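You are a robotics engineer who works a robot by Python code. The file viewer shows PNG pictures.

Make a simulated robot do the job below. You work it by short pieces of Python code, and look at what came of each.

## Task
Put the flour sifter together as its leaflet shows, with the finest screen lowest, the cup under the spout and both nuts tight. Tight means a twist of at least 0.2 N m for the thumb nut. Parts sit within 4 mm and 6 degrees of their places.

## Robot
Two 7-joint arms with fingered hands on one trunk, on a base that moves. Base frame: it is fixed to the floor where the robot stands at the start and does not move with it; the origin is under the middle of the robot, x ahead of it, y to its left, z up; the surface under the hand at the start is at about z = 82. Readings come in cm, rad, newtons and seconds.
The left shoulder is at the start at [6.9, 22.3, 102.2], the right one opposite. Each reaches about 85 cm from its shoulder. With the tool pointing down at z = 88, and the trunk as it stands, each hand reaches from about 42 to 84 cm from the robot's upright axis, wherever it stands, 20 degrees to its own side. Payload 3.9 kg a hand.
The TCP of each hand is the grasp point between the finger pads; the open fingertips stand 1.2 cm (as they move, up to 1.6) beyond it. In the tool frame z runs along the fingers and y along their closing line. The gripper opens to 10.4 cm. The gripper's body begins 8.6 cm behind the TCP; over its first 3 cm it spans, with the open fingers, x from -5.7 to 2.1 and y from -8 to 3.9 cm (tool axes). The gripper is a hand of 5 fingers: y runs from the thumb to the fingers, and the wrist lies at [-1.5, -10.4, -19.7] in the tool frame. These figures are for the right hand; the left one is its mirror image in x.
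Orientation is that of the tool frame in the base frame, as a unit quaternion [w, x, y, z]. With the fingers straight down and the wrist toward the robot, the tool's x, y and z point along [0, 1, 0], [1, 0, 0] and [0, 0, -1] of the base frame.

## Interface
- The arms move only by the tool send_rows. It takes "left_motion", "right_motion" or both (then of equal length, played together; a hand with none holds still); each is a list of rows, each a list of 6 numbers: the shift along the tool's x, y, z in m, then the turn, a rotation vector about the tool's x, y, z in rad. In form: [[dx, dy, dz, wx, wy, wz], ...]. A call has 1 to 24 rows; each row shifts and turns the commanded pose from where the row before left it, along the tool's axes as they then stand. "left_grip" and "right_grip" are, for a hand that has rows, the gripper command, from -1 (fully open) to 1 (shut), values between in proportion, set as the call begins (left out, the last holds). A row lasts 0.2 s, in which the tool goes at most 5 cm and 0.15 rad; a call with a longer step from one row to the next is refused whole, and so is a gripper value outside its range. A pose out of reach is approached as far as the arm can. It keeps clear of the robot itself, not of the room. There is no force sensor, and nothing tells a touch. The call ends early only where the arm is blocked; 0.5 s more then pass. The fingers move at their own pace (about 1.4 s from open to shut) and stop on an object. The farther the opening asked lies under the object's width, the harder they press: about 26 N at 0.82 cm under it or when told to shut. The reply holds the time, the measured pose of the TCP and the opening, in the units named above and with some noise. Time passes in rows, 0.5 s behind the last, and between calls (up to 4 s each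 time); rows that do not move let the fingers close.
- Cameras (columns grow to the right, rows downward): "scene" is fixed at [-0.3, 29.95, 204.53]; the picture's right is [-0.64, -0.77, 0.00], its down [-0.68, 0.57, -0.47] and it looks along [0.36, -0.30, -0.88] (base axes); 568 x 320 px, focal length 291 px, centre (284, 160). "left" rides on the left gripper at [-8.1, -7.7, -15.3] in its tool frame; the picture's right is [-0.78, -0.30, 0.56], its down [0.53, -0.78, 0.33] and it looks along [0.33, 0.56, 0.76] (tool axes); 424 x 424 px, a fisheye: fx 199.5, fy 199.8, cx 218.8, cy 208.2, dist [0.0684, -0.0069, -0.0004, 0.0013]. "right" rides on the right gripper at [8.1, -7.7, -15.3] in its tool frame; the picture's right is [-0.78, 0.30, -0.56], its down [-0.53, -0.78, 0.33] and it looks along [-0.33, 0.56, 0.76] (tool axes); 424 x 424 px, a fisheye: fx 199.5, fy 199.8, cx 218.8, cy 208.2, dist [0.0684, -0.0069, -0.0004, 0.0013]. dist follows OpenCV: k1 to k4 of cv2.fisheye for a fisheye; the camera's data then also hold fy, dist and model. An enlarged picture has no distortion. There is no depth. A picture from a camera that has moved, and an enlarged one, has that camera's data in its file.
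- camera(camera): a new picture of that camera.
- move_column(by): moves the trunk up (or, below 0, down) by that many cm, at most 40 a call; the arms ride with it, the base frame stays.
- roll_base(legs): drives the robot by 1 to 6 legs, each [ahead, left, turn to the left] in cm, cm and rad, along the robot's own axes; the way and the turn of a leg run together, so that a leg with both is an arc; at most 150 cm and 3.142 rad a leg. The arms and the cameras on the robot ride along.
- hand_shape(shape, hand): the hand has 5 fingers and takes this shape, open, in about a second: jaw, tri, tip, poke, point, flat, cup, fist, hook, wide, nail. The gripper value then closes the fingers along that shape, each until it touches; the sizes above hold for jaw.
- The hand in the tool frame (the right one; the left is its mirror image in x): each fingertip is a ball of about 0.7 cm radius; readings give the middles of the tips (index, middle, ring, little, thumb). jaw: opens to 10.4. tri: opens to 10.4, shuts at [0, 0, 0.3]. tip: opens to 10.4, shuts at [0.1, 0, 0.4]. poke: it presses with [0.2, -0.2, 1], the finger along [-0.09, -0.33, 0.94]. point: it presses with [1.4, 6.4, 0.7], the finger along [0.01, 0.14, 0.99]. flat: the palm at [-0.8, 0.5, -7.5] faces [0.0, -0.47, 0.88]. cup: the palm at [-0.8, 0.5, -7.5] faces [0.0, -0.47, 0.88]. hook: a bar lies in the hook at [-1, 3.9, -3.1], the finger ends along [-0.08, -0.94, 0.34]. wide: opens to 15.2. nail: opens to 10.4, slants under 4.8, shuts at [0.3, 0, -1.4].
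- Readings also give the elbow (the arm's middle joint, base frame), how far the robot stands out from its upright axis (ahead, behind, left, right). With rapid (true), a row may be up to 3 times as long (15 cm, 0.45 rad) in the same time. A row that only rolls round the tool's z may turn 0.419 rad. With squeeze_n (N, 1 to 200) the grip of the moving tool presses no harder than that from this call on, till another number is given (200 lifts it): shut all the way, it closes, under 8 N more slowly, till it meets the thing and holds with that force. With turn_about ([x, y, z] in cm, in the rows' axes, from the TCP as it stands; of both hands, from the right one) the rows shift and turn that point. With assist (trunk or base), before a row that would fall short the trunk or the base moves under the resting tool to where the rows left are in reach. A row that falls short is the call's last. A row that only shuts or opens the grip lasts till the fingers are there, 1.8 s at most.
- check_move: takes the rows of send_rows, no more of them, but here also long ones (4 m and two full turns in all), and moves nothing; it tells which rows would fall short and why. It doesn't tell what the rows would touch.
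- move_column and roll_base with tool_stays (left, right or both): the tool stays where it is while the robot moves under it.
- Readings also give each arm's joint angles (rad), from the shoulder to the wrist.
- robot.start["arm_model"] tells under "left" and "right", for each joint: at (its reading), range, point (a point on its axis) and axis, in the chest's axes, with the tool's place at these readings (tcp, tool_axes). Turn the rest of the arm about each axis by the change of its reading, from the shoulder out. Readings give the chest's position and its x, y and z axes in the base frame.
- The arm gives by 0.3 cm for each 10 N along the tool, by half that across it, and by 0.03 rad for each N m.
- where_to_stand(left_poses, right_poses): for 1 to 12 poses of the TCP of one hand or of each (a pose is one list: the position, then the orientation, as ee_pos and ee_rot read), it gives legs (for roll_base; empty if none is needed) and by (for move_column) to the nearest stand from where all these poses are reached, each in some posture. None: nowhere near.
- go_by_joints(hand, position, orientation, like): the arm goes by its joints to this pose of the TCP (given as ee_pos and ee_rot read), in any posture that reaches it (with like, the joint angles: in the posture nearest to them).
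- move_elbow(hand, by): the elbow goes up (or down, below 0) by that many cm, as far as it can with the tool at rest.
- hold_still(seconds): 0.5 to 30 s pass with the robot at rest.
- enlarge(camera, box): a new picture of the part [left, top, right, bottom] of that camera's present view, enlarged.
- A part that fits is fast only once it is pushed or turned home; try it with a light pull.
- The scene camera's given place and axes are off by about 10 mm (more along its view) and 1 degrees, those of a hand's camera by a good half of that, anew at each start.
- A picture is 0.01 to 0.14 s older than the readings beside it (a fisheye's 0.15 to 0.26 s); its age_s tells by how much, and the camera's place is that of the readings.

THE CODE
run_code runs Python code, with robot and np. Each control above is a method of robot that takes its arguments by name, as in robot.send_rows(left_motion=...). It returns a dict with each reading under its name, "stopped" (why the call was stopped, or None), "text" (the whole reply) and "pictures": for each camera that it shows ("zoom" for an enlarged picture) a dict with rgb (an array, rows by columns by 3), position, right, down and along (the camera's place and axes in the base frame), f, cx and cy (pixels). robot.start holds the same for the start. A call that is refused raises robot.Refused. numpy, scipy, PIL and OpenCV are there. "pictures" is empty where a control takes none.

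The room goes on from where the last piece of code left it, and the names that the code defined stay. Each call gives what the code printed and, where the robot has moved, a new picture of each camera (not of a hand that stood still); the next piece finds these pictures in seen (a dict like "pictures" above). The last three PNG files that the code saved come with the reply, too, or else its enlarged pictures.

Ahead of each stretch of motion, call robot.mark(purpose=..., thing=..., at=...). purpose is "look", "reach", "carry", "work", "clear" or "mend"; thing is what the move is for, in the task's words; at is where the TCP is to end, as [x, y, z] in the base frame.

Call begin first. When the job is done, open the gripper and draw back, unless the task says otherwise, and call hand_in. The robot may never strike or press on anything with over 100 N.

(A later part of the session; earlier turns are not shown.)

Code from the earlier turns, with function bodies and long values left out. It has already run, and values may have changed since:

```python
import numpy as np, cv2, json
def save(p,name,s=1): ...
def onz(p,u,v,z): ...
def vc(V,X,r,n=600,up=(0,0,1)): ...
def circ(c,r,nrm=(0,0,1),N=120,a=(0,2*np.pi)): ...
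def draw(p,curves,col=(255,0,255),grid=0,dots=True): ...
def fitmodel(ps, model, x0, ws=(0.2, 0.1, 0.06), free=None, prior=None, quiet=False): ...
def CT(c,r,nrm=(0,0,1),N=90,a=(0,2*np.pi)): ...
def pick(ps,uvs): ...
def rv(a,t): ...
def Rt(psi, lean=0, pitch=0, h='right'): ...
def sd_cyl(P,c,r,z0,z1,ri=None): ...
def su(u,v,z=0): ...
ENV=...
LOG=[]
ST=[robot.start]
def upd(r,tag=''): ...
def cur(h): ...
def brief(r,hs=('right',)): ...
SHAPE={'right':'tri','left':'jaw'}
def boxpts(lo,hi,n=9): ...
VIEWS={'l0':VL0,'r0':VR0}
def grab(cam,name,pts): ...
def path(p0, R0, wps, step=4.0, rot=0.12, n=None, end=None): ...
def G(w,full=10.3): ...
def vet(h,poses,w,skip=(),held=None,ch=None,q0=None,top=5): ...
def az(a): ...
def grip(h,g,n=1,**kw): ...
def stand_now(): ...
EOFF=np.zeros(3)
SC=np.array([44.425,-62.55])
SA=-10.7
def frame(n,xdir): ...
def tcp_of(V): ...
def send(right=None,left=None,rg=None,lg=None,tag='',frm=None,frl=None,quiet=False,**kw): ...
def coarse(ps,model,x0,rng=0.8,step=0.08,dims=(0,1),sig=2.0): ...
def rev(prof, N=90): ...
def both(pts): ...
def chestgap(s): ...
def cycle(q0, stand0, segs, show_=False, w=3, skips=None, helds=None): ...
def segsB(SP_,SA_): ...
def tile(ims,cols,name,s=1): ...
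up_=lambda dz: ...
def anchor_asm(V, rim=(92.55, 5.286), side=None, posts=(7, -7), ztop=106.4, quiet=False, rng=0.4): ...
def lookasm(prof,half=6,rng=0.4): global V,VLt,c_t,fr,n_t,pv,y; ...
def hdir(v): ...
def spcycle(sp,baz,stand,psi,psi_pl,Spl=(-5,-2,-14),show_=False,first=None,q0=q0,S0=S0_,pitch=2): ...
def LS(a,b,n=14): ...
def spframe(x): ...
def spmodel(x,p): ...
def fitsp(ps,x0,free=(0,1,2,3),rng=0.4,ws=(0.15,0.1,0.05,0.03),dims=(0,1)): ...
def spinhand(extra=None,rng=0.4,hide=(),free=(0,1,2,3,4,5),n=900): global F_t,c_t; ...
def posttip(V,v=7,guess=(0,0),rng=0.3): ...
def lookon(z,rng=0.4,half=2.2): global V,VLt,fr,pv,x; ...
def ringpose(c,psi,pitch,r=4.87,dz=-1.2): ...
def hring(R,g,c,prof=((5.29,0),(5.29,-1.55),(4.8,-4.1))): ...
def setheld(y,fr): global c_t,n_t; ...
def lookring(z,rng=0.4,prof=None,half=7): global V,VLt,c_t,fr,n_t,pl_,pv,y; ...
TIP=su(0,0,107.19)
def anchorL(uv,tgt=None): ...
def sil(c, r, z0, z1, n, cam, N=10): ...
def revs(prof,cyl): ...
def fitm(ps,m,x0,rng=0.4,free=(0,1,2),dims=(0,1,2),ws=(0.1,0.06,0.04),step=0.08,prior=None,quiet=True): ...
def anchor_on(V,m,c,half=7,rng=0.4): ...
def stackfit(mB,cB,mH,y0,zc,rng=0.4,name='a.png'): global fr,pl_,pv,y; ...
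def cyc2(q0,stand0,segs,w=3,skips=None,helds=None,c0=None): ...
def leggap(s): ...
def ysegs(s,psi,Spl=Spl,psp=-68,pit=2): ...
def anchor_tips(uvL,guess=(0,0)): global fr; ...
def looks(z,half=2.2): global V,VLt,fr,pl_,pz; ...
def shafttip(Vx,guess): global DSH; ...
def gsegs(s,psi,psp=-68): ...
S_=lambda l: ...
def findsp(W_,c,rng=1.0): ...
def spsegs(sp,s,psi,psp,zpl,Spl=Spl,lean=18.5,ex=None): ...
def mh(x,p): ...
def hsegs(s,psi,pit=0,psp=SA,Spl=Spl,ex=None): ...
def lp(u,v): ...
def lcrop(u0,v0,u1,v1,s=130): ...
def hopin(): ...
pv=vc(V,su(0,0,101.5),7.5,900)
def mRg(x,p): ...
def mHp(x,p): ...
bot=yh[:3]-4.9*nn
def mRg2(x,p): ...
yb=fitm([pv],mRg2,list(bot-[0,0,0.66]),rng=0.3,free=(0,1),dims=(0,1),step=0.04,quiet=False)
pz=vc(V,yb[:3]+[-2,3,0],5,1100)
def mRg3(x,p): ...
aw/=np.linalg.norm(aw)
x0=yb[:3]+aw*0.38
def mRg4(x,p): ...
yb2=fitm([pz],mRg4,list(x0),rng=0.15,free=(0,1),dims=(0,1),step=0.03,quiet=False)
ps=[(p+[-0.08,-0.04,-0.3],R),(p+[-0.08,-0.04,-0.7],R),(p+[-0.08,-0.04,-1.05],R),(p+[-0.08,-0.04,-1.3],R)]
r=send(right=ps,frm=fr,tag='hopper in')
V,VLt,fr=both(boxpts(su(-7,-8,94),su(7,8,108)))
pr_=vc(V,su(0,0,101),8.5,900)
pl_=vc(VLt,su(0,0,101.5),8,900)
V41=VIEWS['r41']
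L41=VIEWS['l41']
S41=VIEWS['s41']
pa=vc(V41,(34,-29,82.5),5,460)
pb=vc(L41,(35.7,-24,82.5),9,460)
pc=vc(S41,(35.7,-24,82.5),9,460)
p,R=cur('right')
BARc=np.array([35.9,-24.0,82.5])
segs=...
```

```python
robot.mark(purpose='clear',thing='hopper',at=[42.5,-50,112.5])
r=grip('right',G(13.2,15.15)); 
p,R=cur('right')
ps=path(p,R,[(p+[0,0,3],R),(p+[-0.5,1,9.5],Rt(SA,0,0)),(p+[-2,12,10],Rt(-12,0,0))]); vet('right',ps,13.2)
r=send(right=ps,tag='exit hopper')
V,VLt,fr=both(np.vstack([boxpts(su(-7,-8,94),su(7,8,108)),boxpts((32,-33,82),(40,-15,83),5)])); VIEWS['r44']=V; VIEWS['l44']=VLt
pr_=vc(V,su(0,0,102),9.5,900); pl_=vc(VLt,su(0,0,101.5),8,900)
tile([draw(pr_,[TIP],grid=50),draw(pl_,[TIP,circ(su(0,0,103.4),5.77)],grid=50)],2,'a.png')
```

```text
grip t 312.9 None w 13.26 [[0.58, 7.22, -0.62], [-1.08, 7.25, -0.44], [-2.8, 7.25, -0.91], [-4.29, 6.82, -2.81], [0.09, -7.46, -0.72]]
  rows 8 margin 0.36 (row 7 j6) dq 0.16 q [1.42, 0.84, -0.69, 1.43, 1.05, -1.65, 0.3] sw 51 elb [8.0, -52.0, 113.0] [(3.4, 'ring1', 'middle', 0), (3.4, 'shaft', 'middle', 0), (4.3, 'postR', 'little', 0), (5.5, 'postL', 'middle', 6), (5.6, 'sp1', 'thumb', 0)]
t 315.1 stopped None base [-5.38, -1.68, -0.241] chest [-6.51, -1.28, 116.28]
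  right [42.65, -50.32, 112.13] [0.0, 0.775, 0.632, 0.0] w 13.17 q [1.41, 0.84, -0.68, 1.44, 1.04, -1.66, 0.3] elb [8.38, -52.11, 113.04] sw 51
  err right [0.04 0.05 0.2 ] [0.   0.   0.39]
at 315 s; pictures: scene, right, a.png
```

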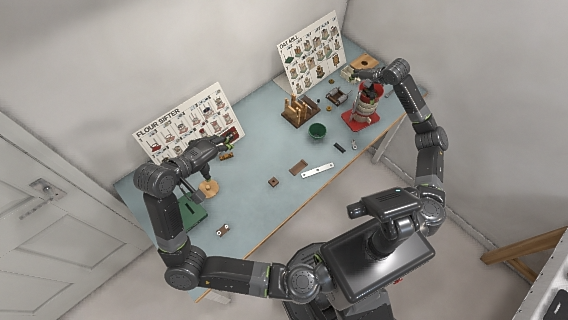

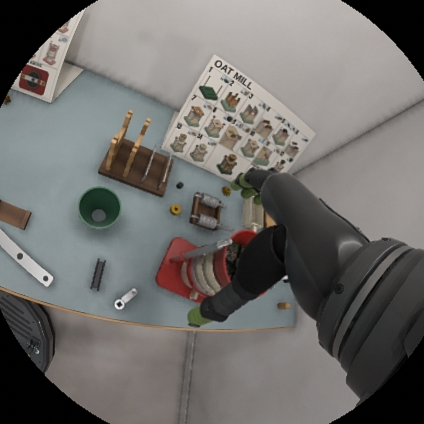

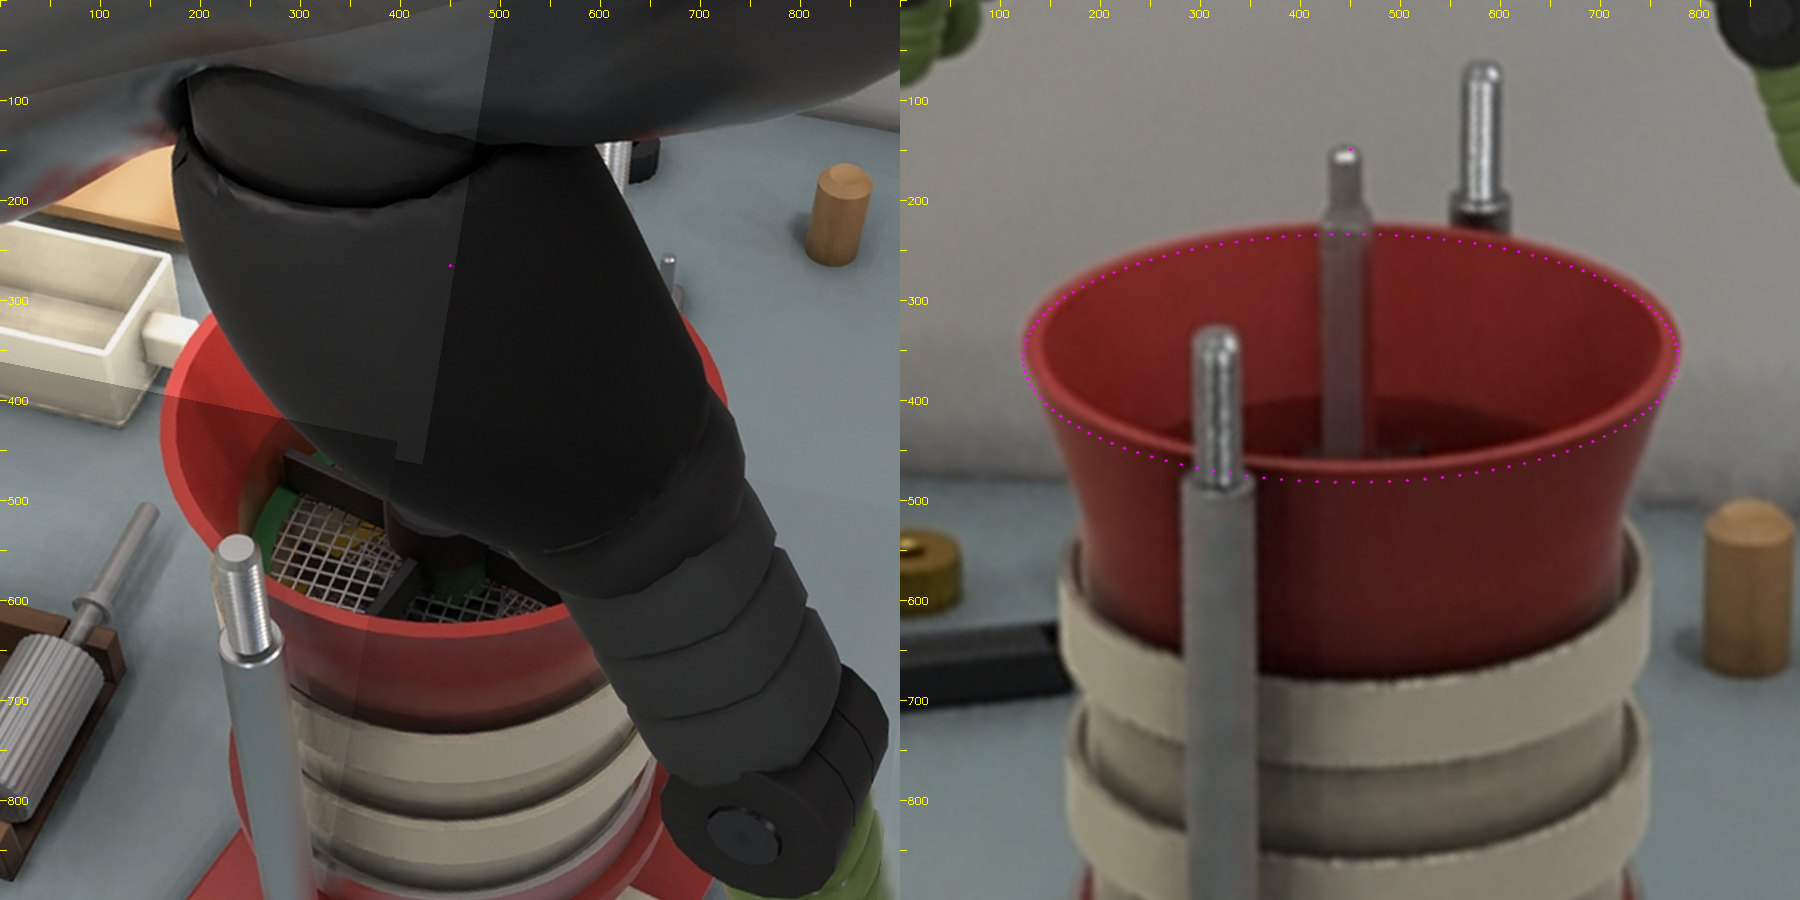

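```python
ENV['hopper']=lambda P:sd_cyl(P,SC[0],SC[1],5.8,99,103.55) if False else np.maximum(abs(np.hypot(P[...,0]-SC[0],P[...,1]-SC[1])-5.5)-0.3,np.maximum(P[...,2]-103.55,99-P[...,2]))
print(EOFF)
BA=72.3; BARc=np.array([36.0,-23.9,82.5])
robot.mark(purpose='reach',thing='bar',at=[35.9,-24.3,82])
r=upd(robot.hand_shape(shape='nail',hand='right'),'nail'); SHAPE['right']='nail'; brief(r); print(r['right_fingertips'])
Rb=Rt(BA-90,0,0); p,R=cur('right'); gb=BARc-Rb@[0.85,0,0]
ps=path(p,R,[(gb+[1.5,-8,20],Rt(-15,0,0)),(gb+[0,0,8],Rb),(gb+[0,0,3.5],Rb)]); vet('right',ps,4)
```

```text
[0. 0. 0.]
t 316.0 stopped None base [-5.38, -1.68, -0.241] chest [-6.52, -1.28, 116.28]
  right [42.63, -50.34, 112.16] [-0.001, 0.775, 0.632, 0.001] w 9.89 q [1.41, 0.84, -0.68, 1.44, 1.04, -1.66, 0.3] elb [8.5, -52.19, 112.96] sw 51
[[0.01, 5.8, 0.23], [-0.9, -0.29, -4.28], [-2.67, -0.72, -5.08], [-3.66, -0.9, -5.78], [0.11, -5.98, 0.08]]
  rows 12 margin 0.22 (row 7 j6) dq 0.14 q [0.88, 0.65, -1.07, 2.1, 0.45, -1.62, 1.19] sw 62 elb [8.0, -47.0, 99.0] [(2.8, 'table', 'index', 11), (6.9, 'postL', 'index', 0), (7.1, 'hopper', 'index', 0), (8.8, 'gfun', 'little', 11), (10.9, 'chan', 'little', 11)]
at 316 s; pictures: scene, right
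```

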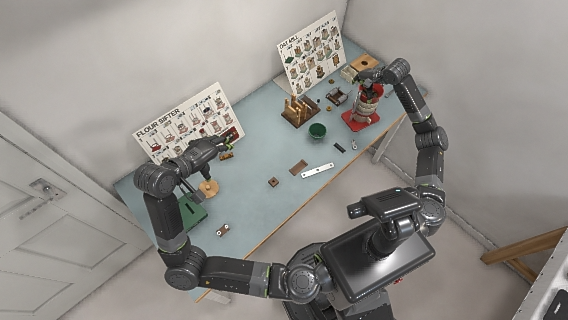

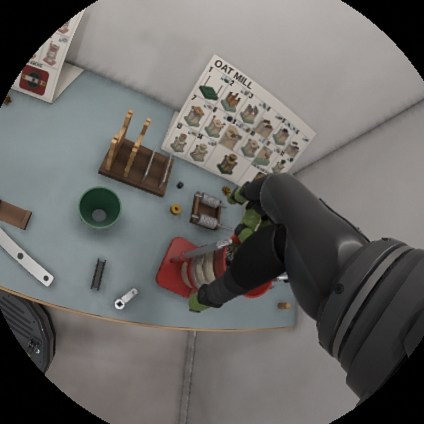

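```python
r=send(right=ps,rg=G(3.6),tag='bar hover'); print(r['right_fingertips'])
p,R=cur('right')
V,VLt,fr=both(np.vstack([boxpts((32,-33,82),(40,-15,83),7),boxpts(p-[4,3,2],p+[4,3,5],5)])); VIEWS['r45']=V; VIEWS['l45']=VLt
pr_=vc(V,p-[0,0,1],5,900); pl_=vc(VLt,p-[0,0,1],5,900); pb=vc(V,BARc,10,900); VS=grab('scene','tmps',boxpts(p-[5,5,4],p+[5,5,5],4))
tile([draw(pr_,[p],grid=50),draw(pl_,[p],grid=50),draw(pb,[BARc],grid=50),vc(VS,p,6,900)],2,'a.png')
```

```text
t 319.4 stopped None base [-5.38, -1.68, -0.241] chest [-6.35, -1.41, 115.92]
  right [35.86, -24.74, 85.52] [0.002, 0.809, 0.587, 0.001] w 3.6 q [0.9, 0.65, -1.1, 2.1, 0.45, -1.63, 1.22] elb [7.77, -46.68, 98.66] sw 63
  err right [ 0.12 -0.03 -0.48] [-0.12 -0.23 -0.37]
[[0.22, 2.52, -1.46], [-0.9, -0.43, -4.68], [-2.56, -0.71, -5.6], [-3.66, -0.82, -6.21], [0.12, -2.69, -1.51]]
at 319 s; pictures: scene, right, a.png
```

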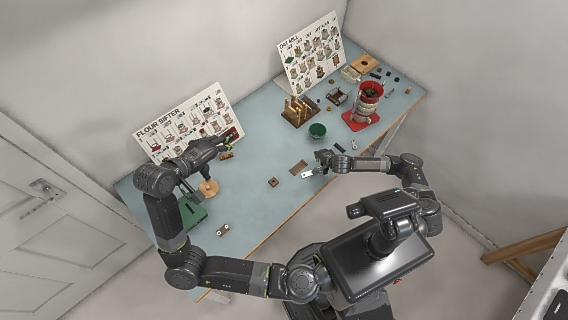

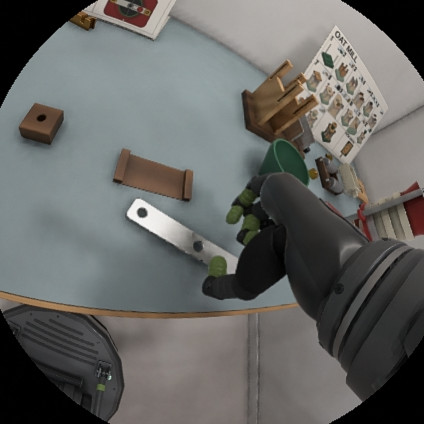

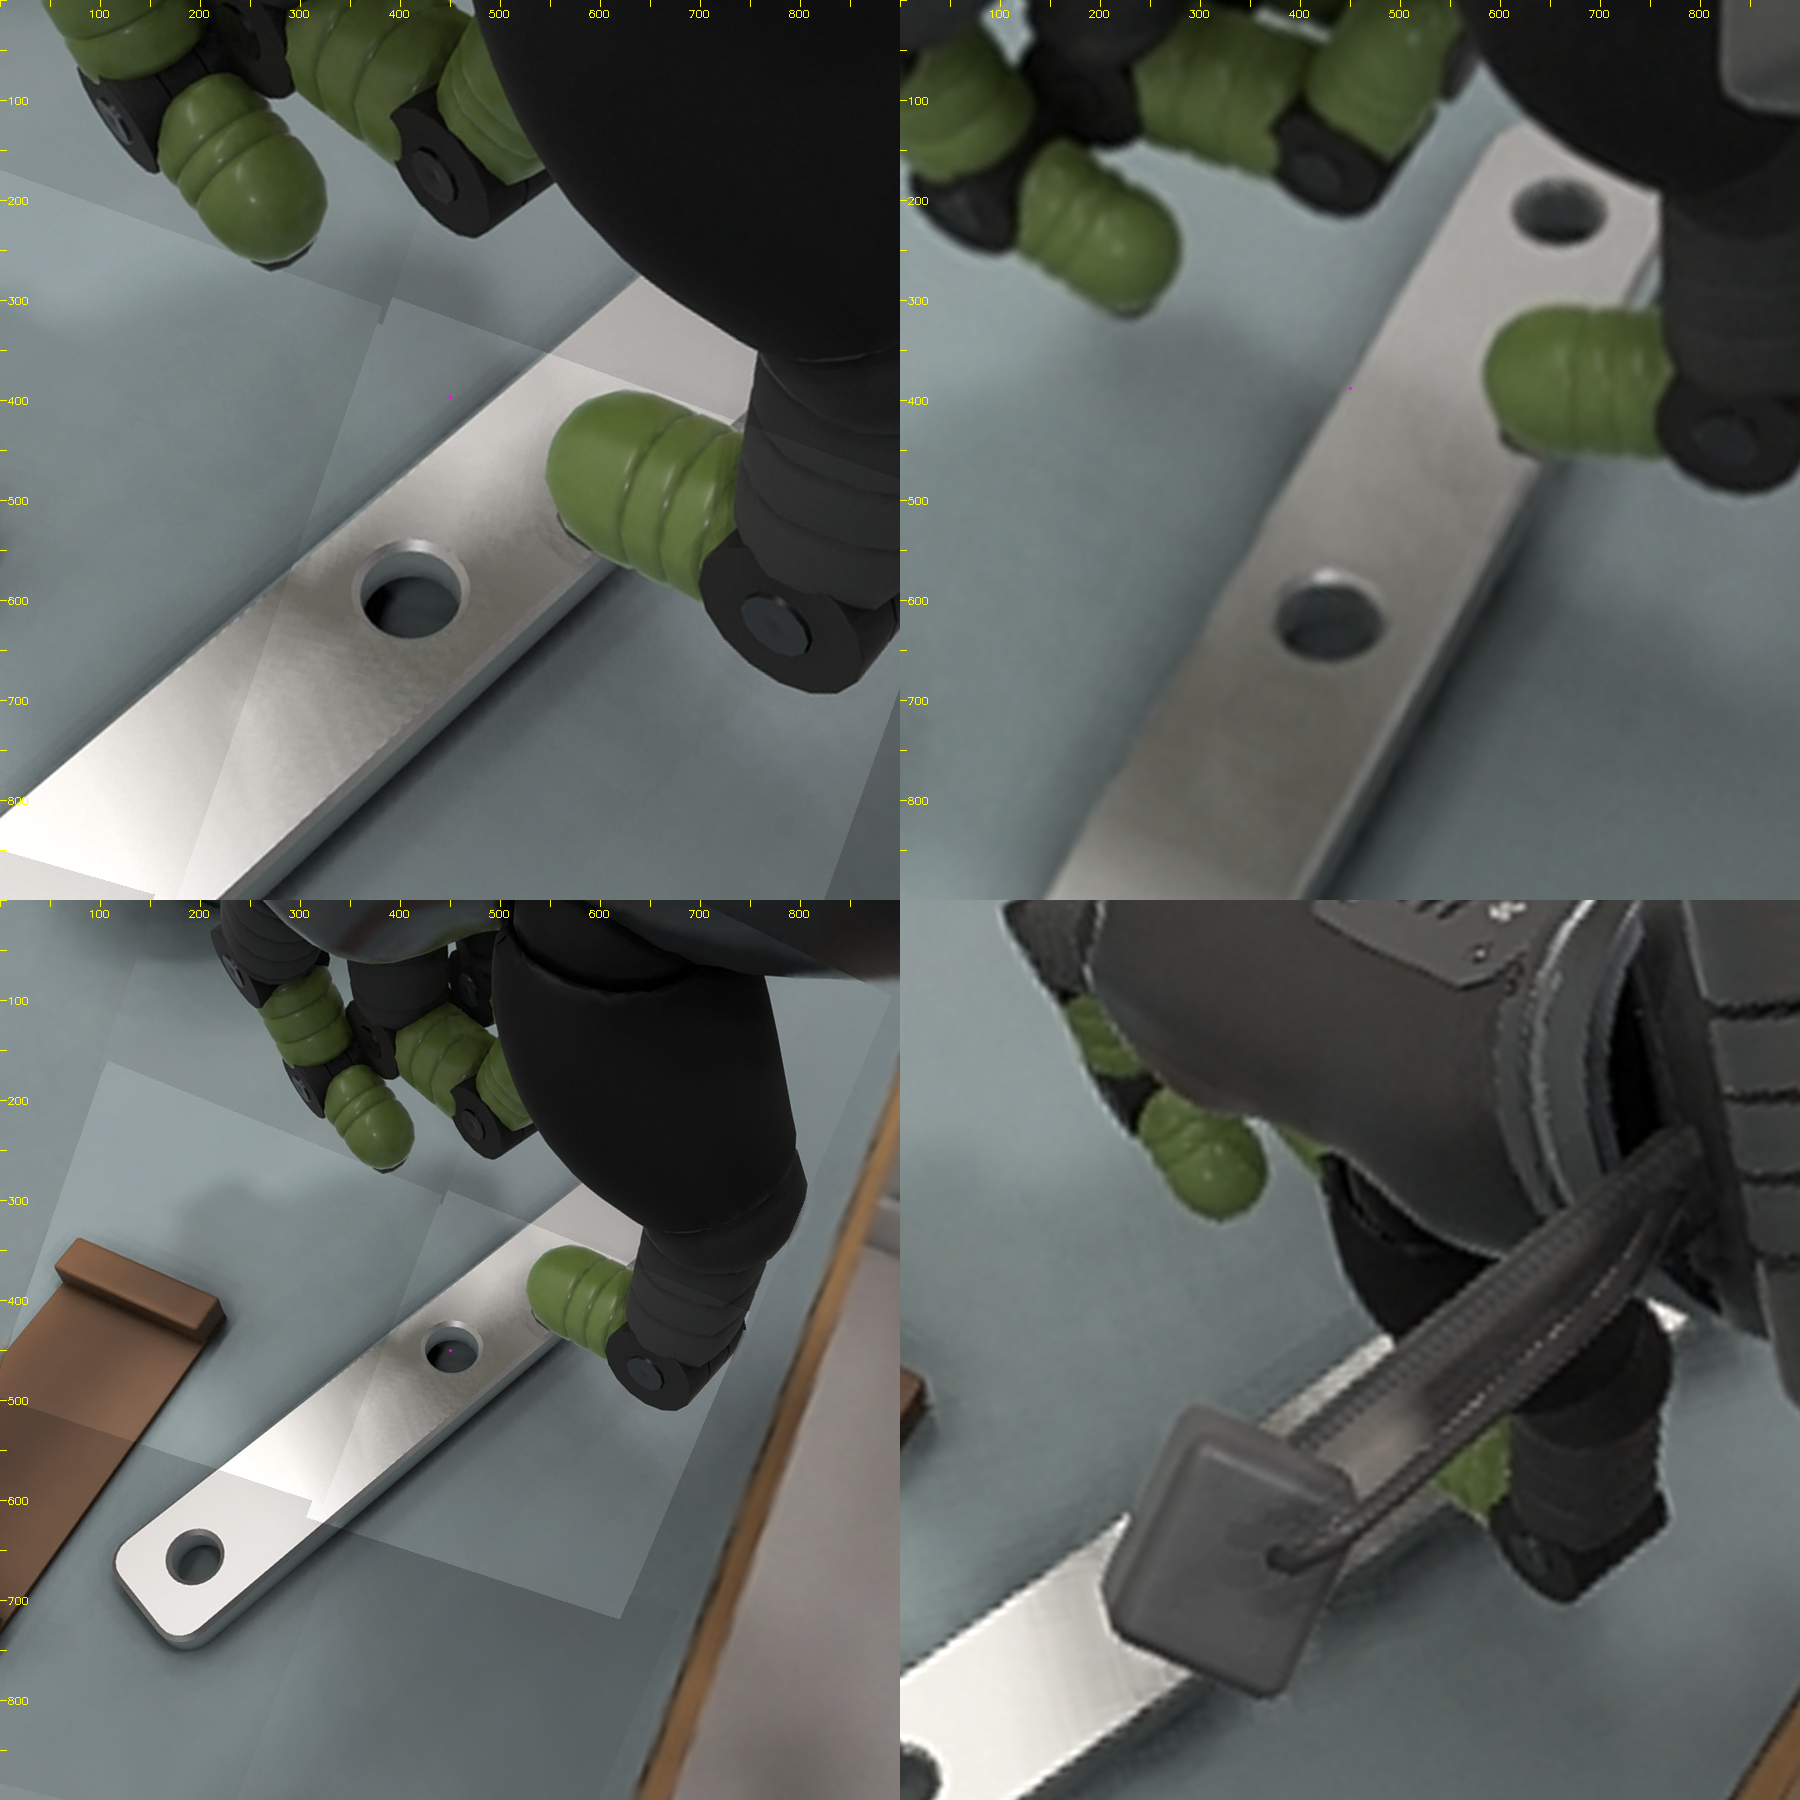

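```python
X1=onz(pb,194,656,82.5); X0=onz(pb,453,447,82.5); print(X0,X1,np.linalg.norm(X1-X0))
ims=[vc(V,X0,1.5,450),vc(V,X1,1.5,450),vc(V,fr[0]+fr[1]@[0.2,2.4,-1.0],1.3,450),vc(V,fr[0]+fr[1]@[0.1,-2.5,-1.0],1.3,450),
     vc(VLt,X0,1.5,450),vc(VLt,X1,1.5,450),vc(VLt,fr[0]+fr[1]@[0.2,2.4,-1.0],1.3,450),vc(VLt,fr[0]+fr[1]@[0.1,-2.5,-1.0],1.3,450)]
tile([draw(i,[],grid=50) for i in ims],4,'a.png')
```

```text
[ 35.97872862 -23.99989695  82.5       ] [ 38.16923406 -17.31362044  82.5       ] 7.035951081254463
at 319 s; pictures: a.png
```

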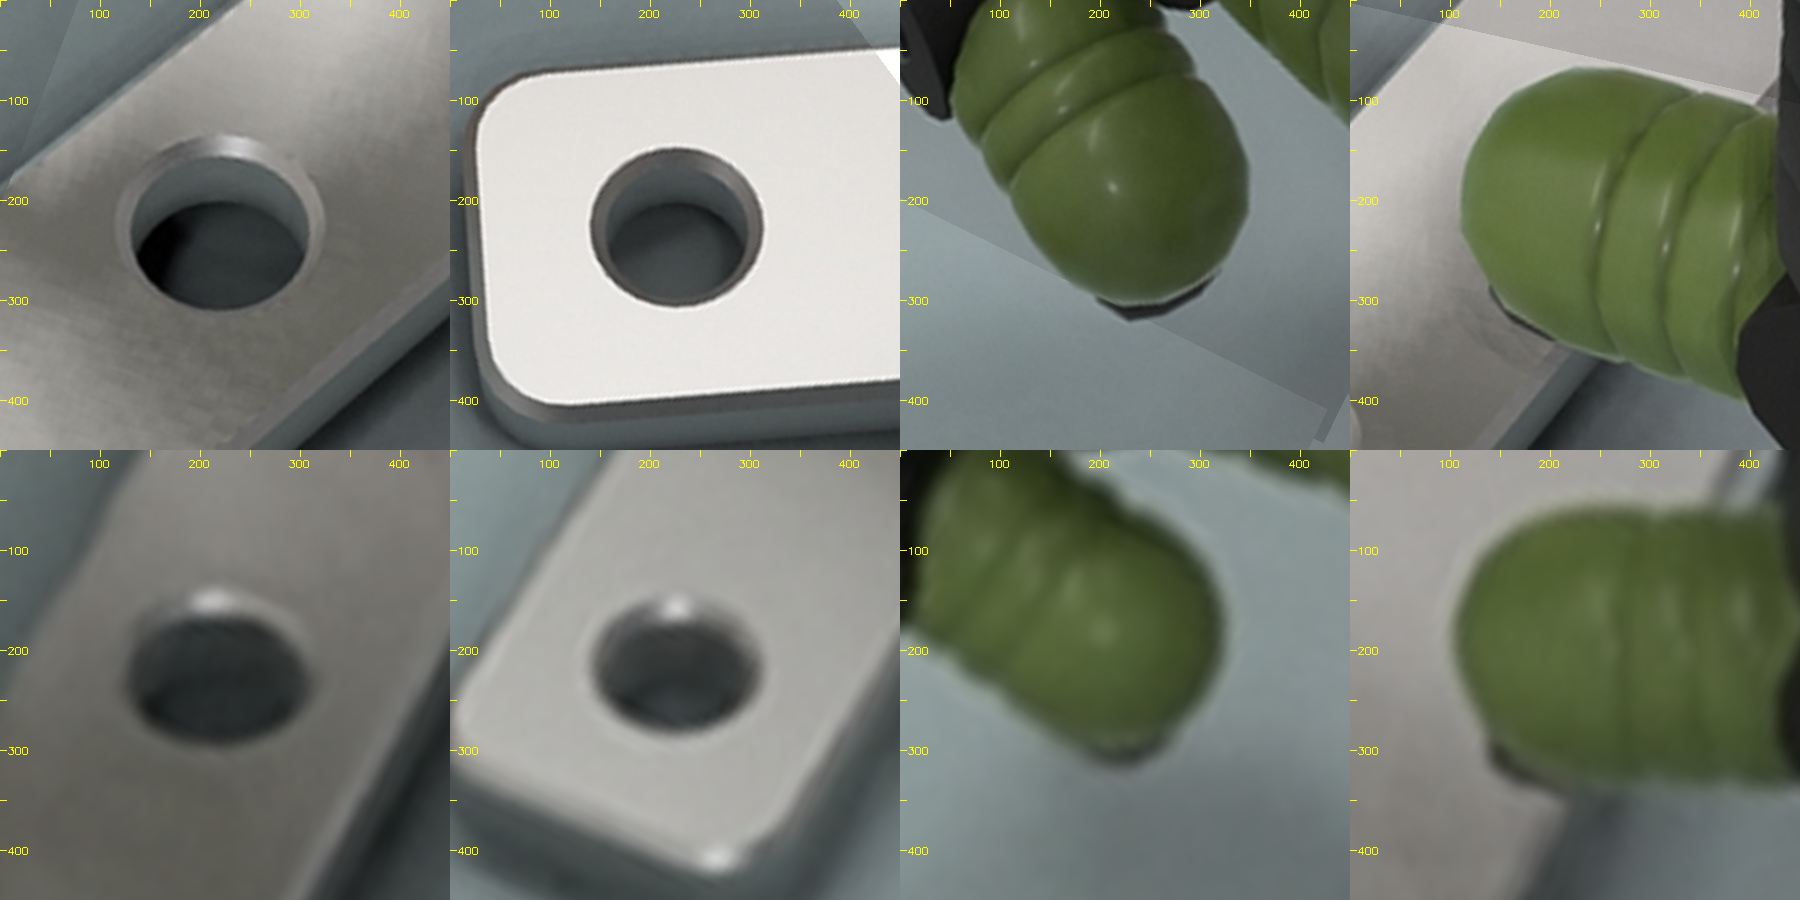

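```python
A0=pick([ims[0],ims[4]],[(220,222),(217,218)]); A1=pick([ims[1],ims[5]],[(227,227),(227,213)]); print(np.linalg.norm(A1-A0))
Ni=pick([ims[2],ims[6]],[(232,320),(222,319)]); Nt=pick([ims[3],ims[7]],[(140,297),(140,305)])
Bi=pick([ims[2],ims[6]],[(228,183),(203,178)]); Bt=pick([ims[3],ims[7]],[(240,200),(235,190)])
for n_,X in (('hole',A0),('nail i',Ni),('nail t',Nt),('ball i',Bi),('ball t',Bt)): print(n_,np.round((X-fr[0])@fr[1],2))
print(np.round(fr[0],2),np.degrees(np.arctan2(*(A1-A0)[[1,0]])),np.degrees(np.arctan2(fr[1][1,0],fr[1][0,0])))
# thickness from the near side face
pz=vc(V,A0+az(BA)*4,3,900); 
def barl(c,a,w,z): return np.array([c+az(a)*t+az(a+90)*w+[0,0,z] for t in np.linspace(-8,8,65)])
a_=np.degrees(np.arctan2(*(A1-A0)[[1,0]]))
save(draw(pz,[barl(A0,a_,1.25,-0.1),barl(A0,a_,1.25,-0.6),barl(A0,a_,-1.15,0),barl(A0,a_,1.15,0)],grid=50),'a.png')
```

```text
[ 36.02 -23.98  82.57] [0.02 0.02]
[ 38.13 -17.31  82.61] [0.03 0.03]
6.994690275596178
[ 38.35 -25.32  85.72] [0.03 0.03]
[ 34.07 -23.4   86.28] [0.05 0.05]
[ 38.48 -25.47  86.71] [0.03 0.03]
[ 33.57 -23.83  86.85] [0.01 0.01]
hole [ 0.66 -0.2   3.06]
nail i [ 0.11  2.45 -0.08]
nail t [ 0.6  -2.21 -0.66]
ball i [ 0.    2.63 -1.07]
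ball t [ 0.03 -2.55 -1.23]
[ 35.99 -24.66  85.63] 72.3700541435906 71.85837796751689
at 319 s; pictures: a.png
```

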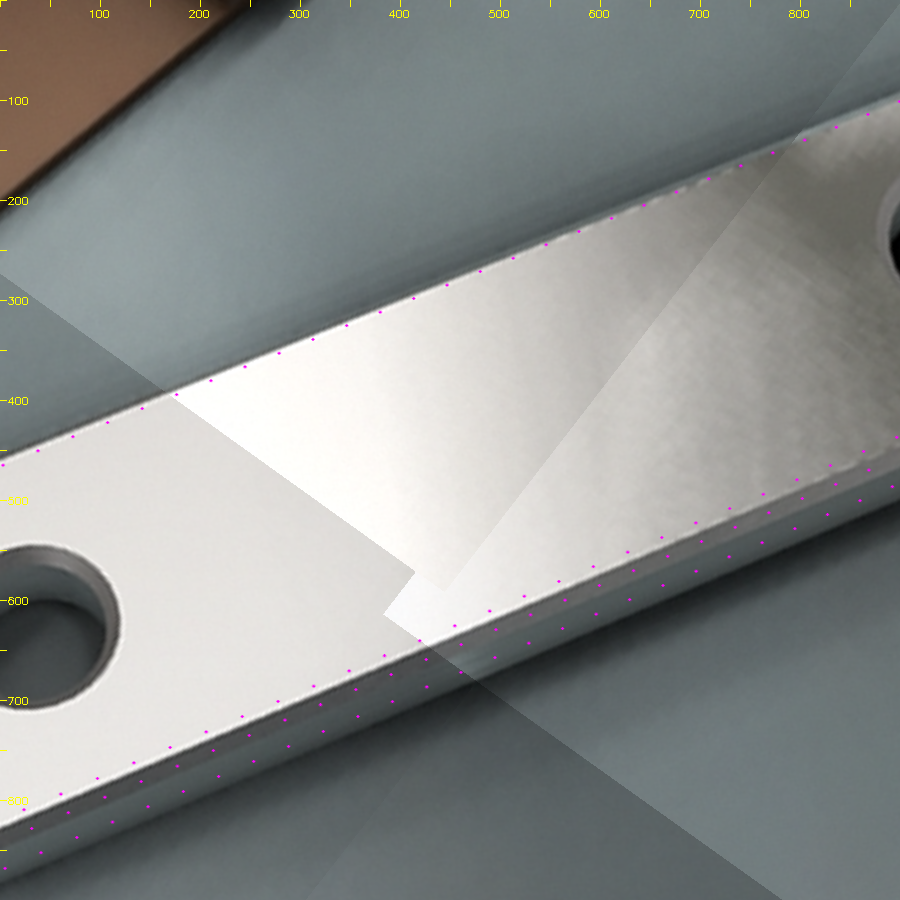

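```python
p,R=fr; R2=Rt(72.4-90,0,0); d=R@np.array([0.26,-0.24,0])
ps=[(p+d*0.6+[0,0,-0.8],R2),(p+d+[0,0,-2.0],R2),(p+d+[0,0,-3.0],R2),(p+d+[0,0,-3.4],R2)]
r=send(right=ps,frm=fr,tag='bar near'); print(r['right_fingertips'])
def barlook():
    global V,VLt,fr,ims
    p,R=cur('right')
    V,VLt,fr=both(np.vstack([boxpts((34,-26,82),(40,-15,83),5),boxpts(p-[5,3,1],p+[5,3,3],5)]))
    C=[fr[0]+fr[1]@[0.4,0,-0.4],fr[0]+fr[1]@[7.4,0,-0.4],fr[0]+fr[1]@[0.2,2.0,-0.8],fr[0]+fr[1]@[0.1,-2.0,-0.8]]
    ims=[vc(W,c,1.5,450) for W in (V,VLt) for c in C]; tile([draw(i,[],grid=50) for i in ims],4,'a.png')
barlook()
```

```text
t 320.7 stopped None base [-5.38, -1.68, -0.241] chest [-6.35, -1.41, 115.91]
  right [35.8, -24.29, 82.22] [0.001, 0.807, 0.591, -0.001] w 3.6 q [0.86, 0.65, -1.15, 2.06, 0.39, -1.55, 1.24] elb [7.3, -46.97, 97.73] sw 65
  err right [-0.04  0.05 -0.01] [-0.16  0.02  0.03]
[[0.22, 2.52, -1.46], [-0.9, -0.43, -4.68], [-2.56, -0.71, -5.6], [-3.66, -0.82, -6.21], [0.12, -2.69, -1.51]]
at 321 s; pictures: scene, right, a.png
```

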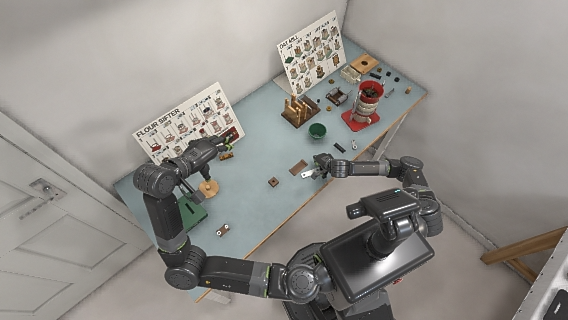

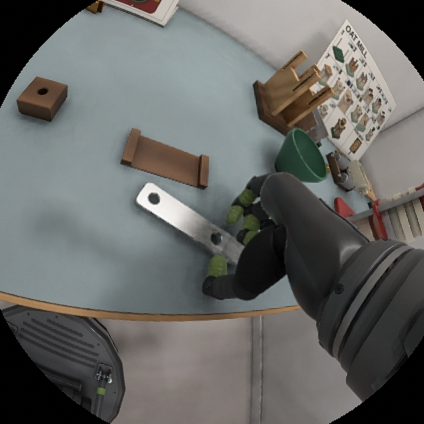

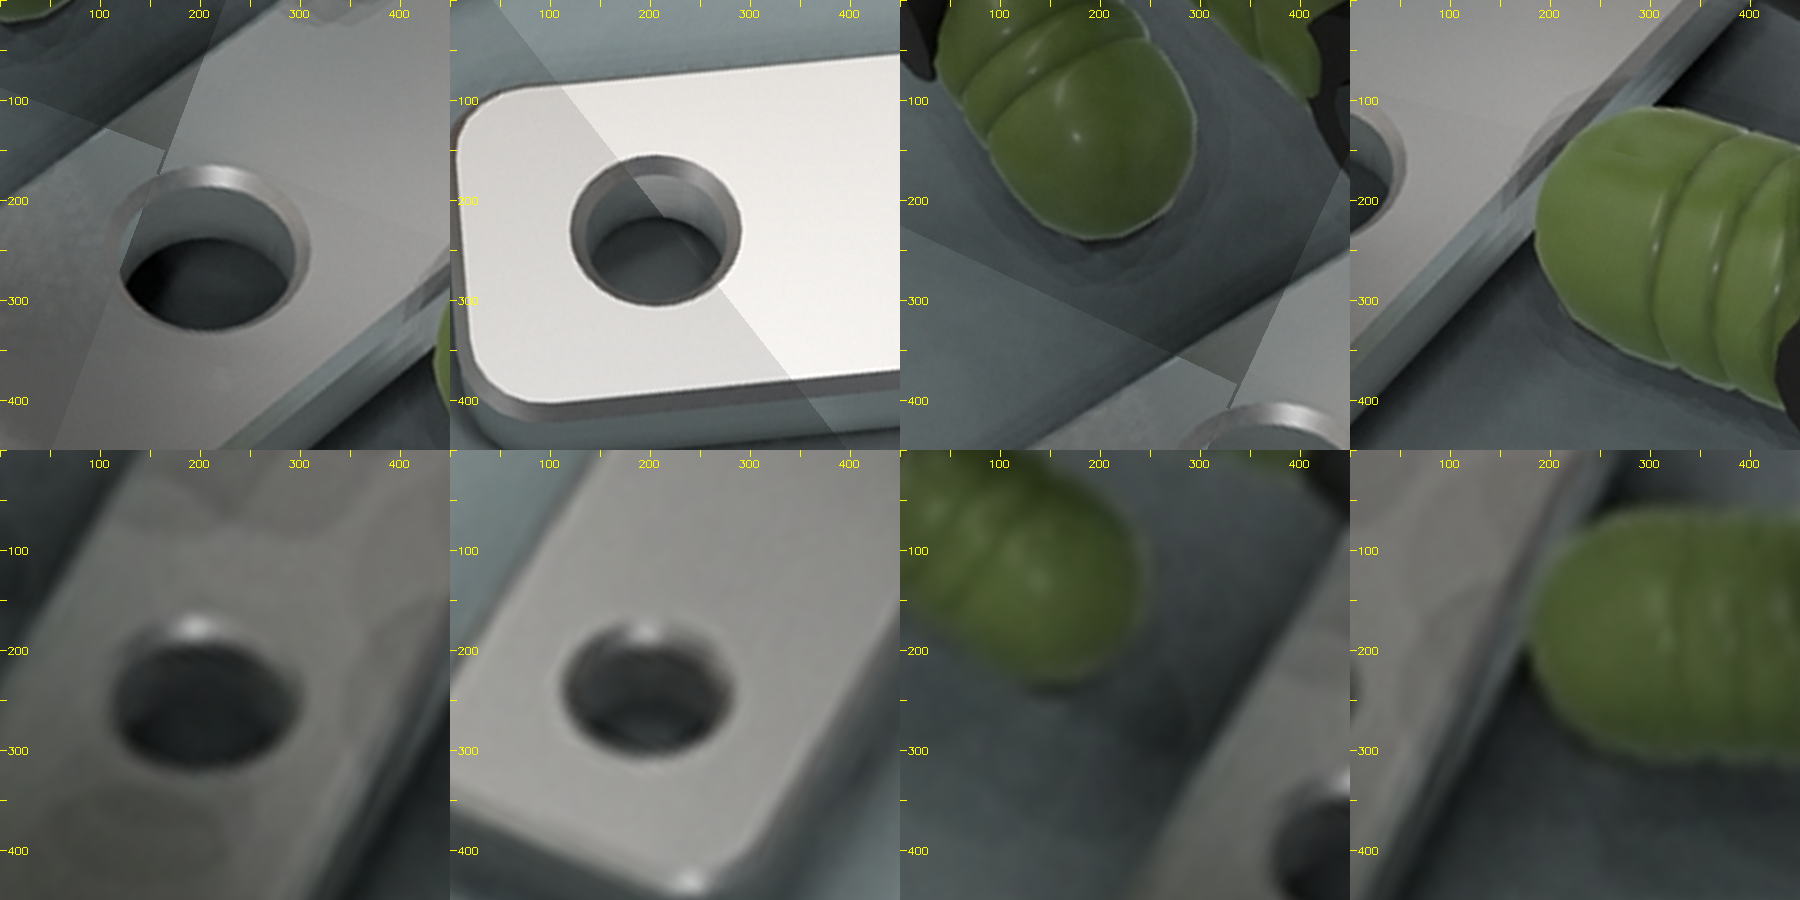

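```python
A0=pick([ims[0],ims[4]],[(208,248),(204,245)]); A1=pick([ims[1],ims[5]],[(206,231),(198,238)]); print(np.linalg.norm(A1-A0))
Bi=pick([ims[2],ims[6]],[(186,128),(130,125)]); Bt=pick([ims[3],ims[7]],[(310,235),(305,183)])
for n_,X in (('hole',A0),('hole L',A1),('ball i',Bi),('ball t',Bt)): print(n_,np.round((X-fr[0])@fr[1],2))
```

```text
[ 36.   -24.05  82.41] [0.04 0.04]
[ 38.14 -17.35  82.46] [0.06 0.06]
7.032904856836971
[ 38.43 -25.46  83.18] [0.09 0.09]
[ 33.28 -23.56  83.63] [0.09 0.09]
hole [ 0.48  0.1  -0.18]
hole L [ 7.51  0.11 -0.26]
ball i [-0.14  2.84 -0.94]
ball t [ 0.11 -2.64 -1.4 ]
at 321 s; pictures: none, as the robot has not moved
```

```python
r=upd(robot.send_rows(right_motion=[[0,0,0.0035,0,0,0],[0,0,0.0023,0,0,0]]),'bar touch'); brief(r); print(r['right_fingertips'])
r=grip('right',1,squeeze_n=10); brief(r)
barlook()
```

```text
t 321.6 stopped None base [-5.38, -1.68, -0.241] chest [-6.36, -1.41, 115.91]
  right [35.78, -24.47, 81.71] [0.001, 0.807, 0.591, -0.001] w 3.6 q [0.85, 0.65, -1.16, 2.05, 0.38, -1.54, 1.24] elb [7.31, -46.79, 97.45] sw 64
[[0.22, 2.52, -1.46], [-0.9, -0.43, -4.68], [-2.56, -0.71, -5.6], [-3.66, -0.82, -6.21], [0.12, -2.69, -1.51]]
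grip t 323.4 None w 1.97 [[0.44, 1.72, -1.3], [-0.93, -0.46, -5.41], [-2.57, -0.68, -6.15], [-3.55, -0.88, -6.66], [0.3, -1.89, -1.4]]
t 323.4 stopped None base [-5.38, -1.68, -0.241] chest [-6.38, -1.4, 115.91]
  right [35.68, -24.45, 81.8] [0.001, 0.807, 0.591, 0.0] w 1.97 q [0.85, 0.65, -1.16, 2.05, 0.38, -1.54, 1.24] elb [7.31, -46.79, 97.45] sw 64
at 323 s; pictures: scene, right, a.png
```

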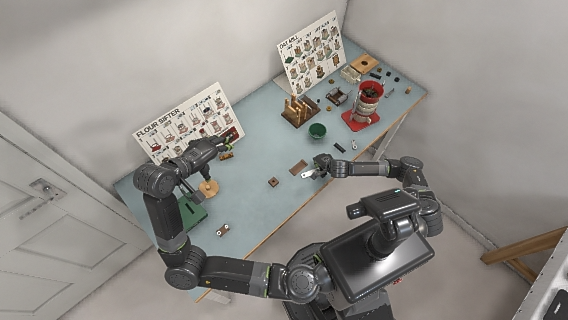

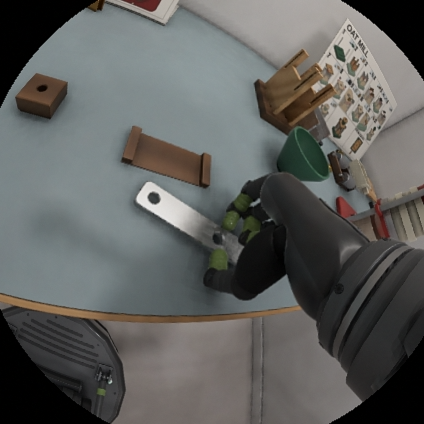

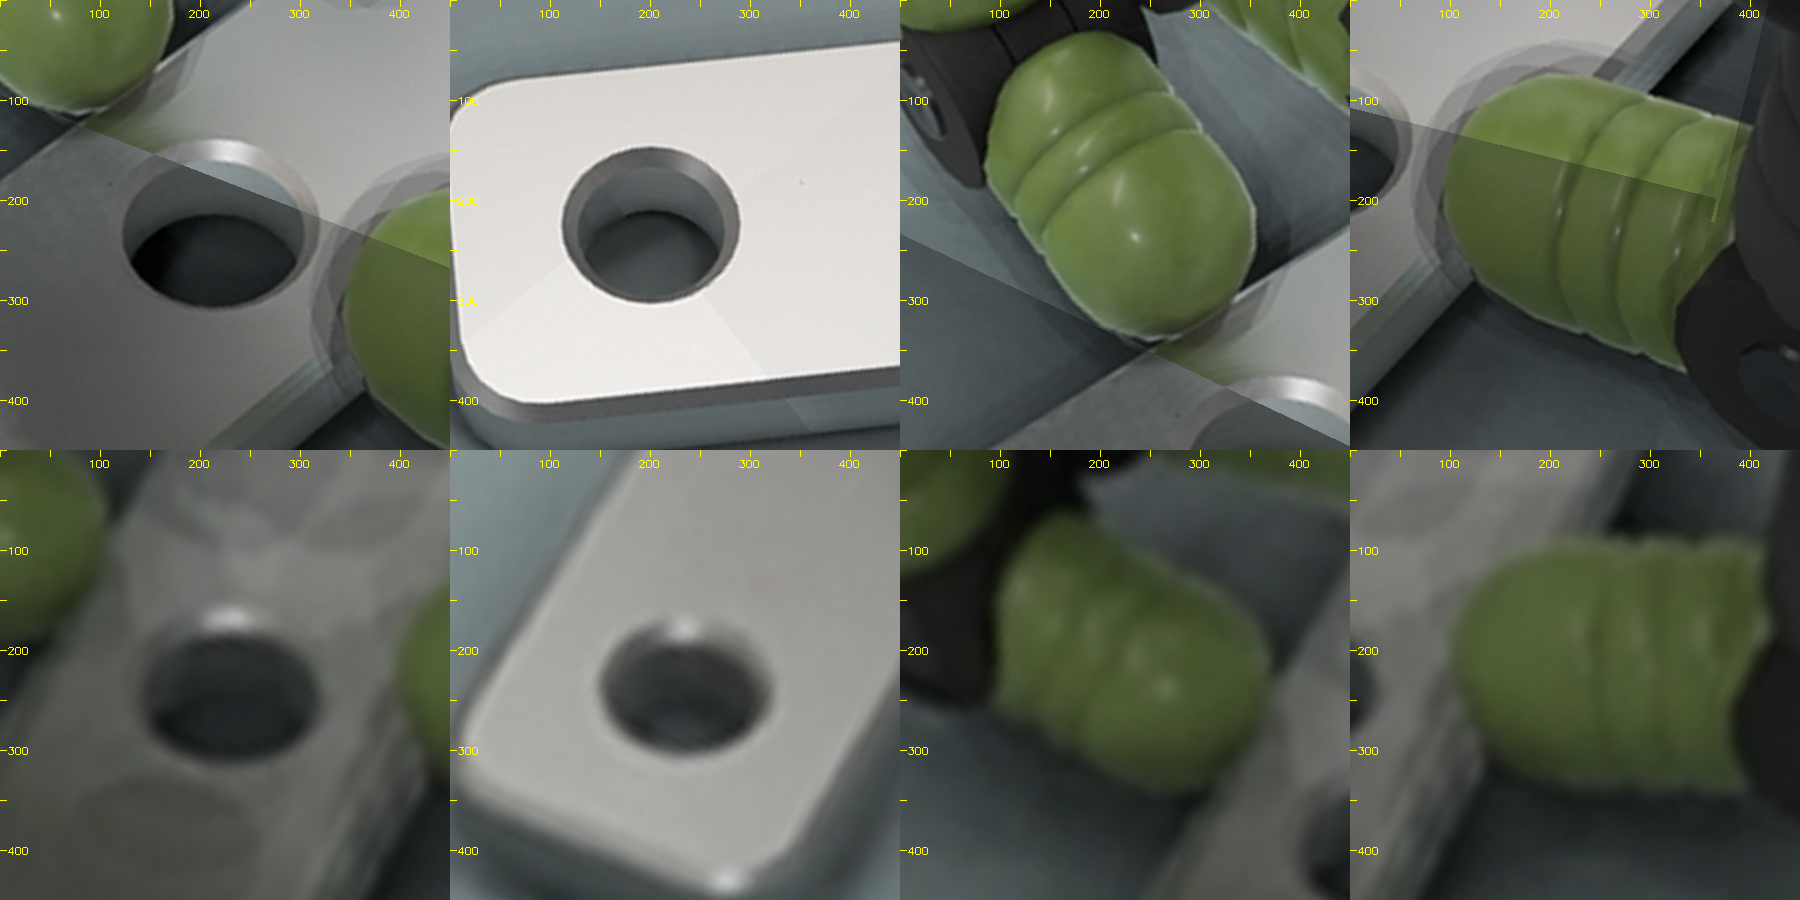

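```python
robot.mark(purpose='carry',thing='bar',at=[44.4,-62.9,103.5])
def barF(x): return frame([x[4],x[5],1],az(np.degrees(x[3])))
def mBar(x,p):
    F=barF(x); c=np.array(x[:3]); ex,ey,n=F.T; o=[]
    o.append(CT(c,0.705,n,36)); o.append(CT(c+7*ex,0.58,n,36))
    if p.get('both'): o.append(CT(c-7*ex,0.58,n,36))
    for s in (1,-1):
        o.append(LS(c+1.8*ex+s*1.19*ey,c+7.6*ex+s*1.19*ey,24))
        if p.get('both'): o.append(LS(c-2.5*ex+s*1.19*ey,c-7.6*ex+s*1.19*ey,24))
    return o
def barfit(ps,c,F,rng=0.3,free=(0,1,2,3,4,5),ws=(0.12,0.08,0.05,0.03),dims=(0,1,2)):
    n=F[:,2]; x0=np.r_[c,np.arctan2(F[1,0],F[0,0]),n[0]/n[2],n[1]/n[2]]
    if rng: x0=coarse(ps,mBar,x0,rng,0.06,dims)
    return fitmodel(ps,mBar,x0,ws,free=free)
Fb_t=np.array([[1,0,0],[0,-1,0],[0,0,-1.]]); cb_t=np.array([0.5,0.05,-0.75])
def barin(rng=0.35):
    global V,fr,cb_t,Fb_t,pv,yb
    p,R=cur('right'); c=p+R@cb_t; F=R@Fb_t
    V=grab('right','tmp',np.array([c+F[:,0]*t+F[:,1]*w for t in np.linspace(-2,8.5,12) for w in (-2,0,2)])); fr=tcp_of(V); c=fr[0]+fr[1]@cb_t; F=fr[1]@Fb_t
    pv=vc(V,c+F[:,0]*3.5,5.5,1000); yb=barfit([pv],c,F,rng)
    cb_t=(yb[:3]-fr[0])@fr[1]; Fb_t=fr[1].T@barF(yb); print('in tool',np.round(cb_t,2),'axis',np.round(Fb_t[:,0],3),'n',np.round(Fb_t[:,2],3))
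    return draw(pv,[a for a,b in mBar(yb,pv)],grid=50)
i0=barin()
r=upd(robot.send_rows(right_motion=[[0,0,-0.003,0,0,0],[0,0,-0.005,0,0,0]]),'bar lift'); brief(r); print(r['right_fingertips'])
i1=barin(); p,R=cur('right'); VLt=grab('left','tmpl',boxpts((32,-33,82),(40,-15,86),7))
tile([i0,i1,vc(VLt,p+[0,0,0.5],7,1000),vc(VLt,p+[0,0,1],3,1000)],2,'a.png')
```

```text
fit [ 3.6033e+01 -2.3919e+01  8.2689e+01  1.2710e+00 -1.4000e-02  4.0000e-03] med 0.003 inl 0.96
in tool [ 0.58 -0.07 -0.64] axis [ 1.    -0.007 -0.004] n [-0.004 -0.011 -1.   ]
t 324.3 stopped None base [-5.38, -1.68, -0.241] chest [-6.35, -1.41, 115.91]
  right [35.81, -24.33, 82.43] [0.001, 0.807, 0.591, 0.0] w 1.92 q [0.86, 0.65, -1.15, 2.06, 0.39, -1.56, 1.24] elb [7.14, -46.4, 97.46] sw 64
[[0.44, 1.72, -1.3], [-0.89, -0.17, -5.93], [-2.5, -0.44, -6.51], [-3.68, -0.7, -7.0], [0.3, -1.89, -1.4]]
fit [ 3.5903e+01 -2.3884e+01  8.2815e+01  1.2690e+00 -1.3000e-02  4.2000e-02] med 0.005 inl 0.89
in tool [ 0.58 -0.09 -0.32] axis [ 0.999 -0.004  0.034] n [ 0.033 -0.024 -0.999]
at 324 s; pictures: scene, right, a.png
```

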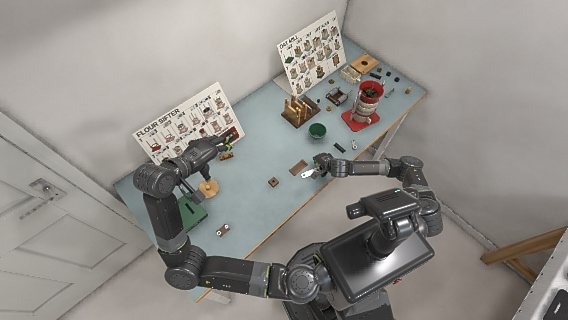

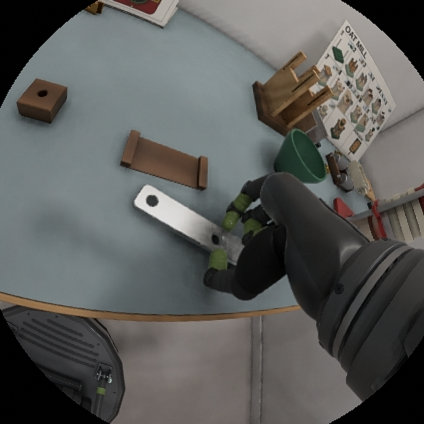

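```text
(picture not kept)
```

```python
cb_t=np.array([0.58,-0.07,-0.62]); Fb_t=rv([0,1,0],-0.09)@np.array([[1,0,0],[0,-1,0],[0,0,-1.]]); print(Fb_t[:,0])
i1=barin(rng=0.1)
VS=grab('scene','tmps',boxpts((32,-33,82),(40,-15,86),7))
pl_=vc(VLt,BARc,9,1000)
tile([i1,draw(pl_,[])],2,'a.png')
```

```text
[0.99595273 0.         0.08987855]
fit [ 3.5927e+01 -2.3892e+01  8.3011e+01  1.2790e+00 -1.8000e-02  6.3000e-02] med 0.003 inl 1.0
in tool [ 0.58 -0.07 -0.52] axis [ 0.999 -0.013  0.053] n [ 0.052 -0.035 -0.998]
at 324 s; pictures: a.png
```

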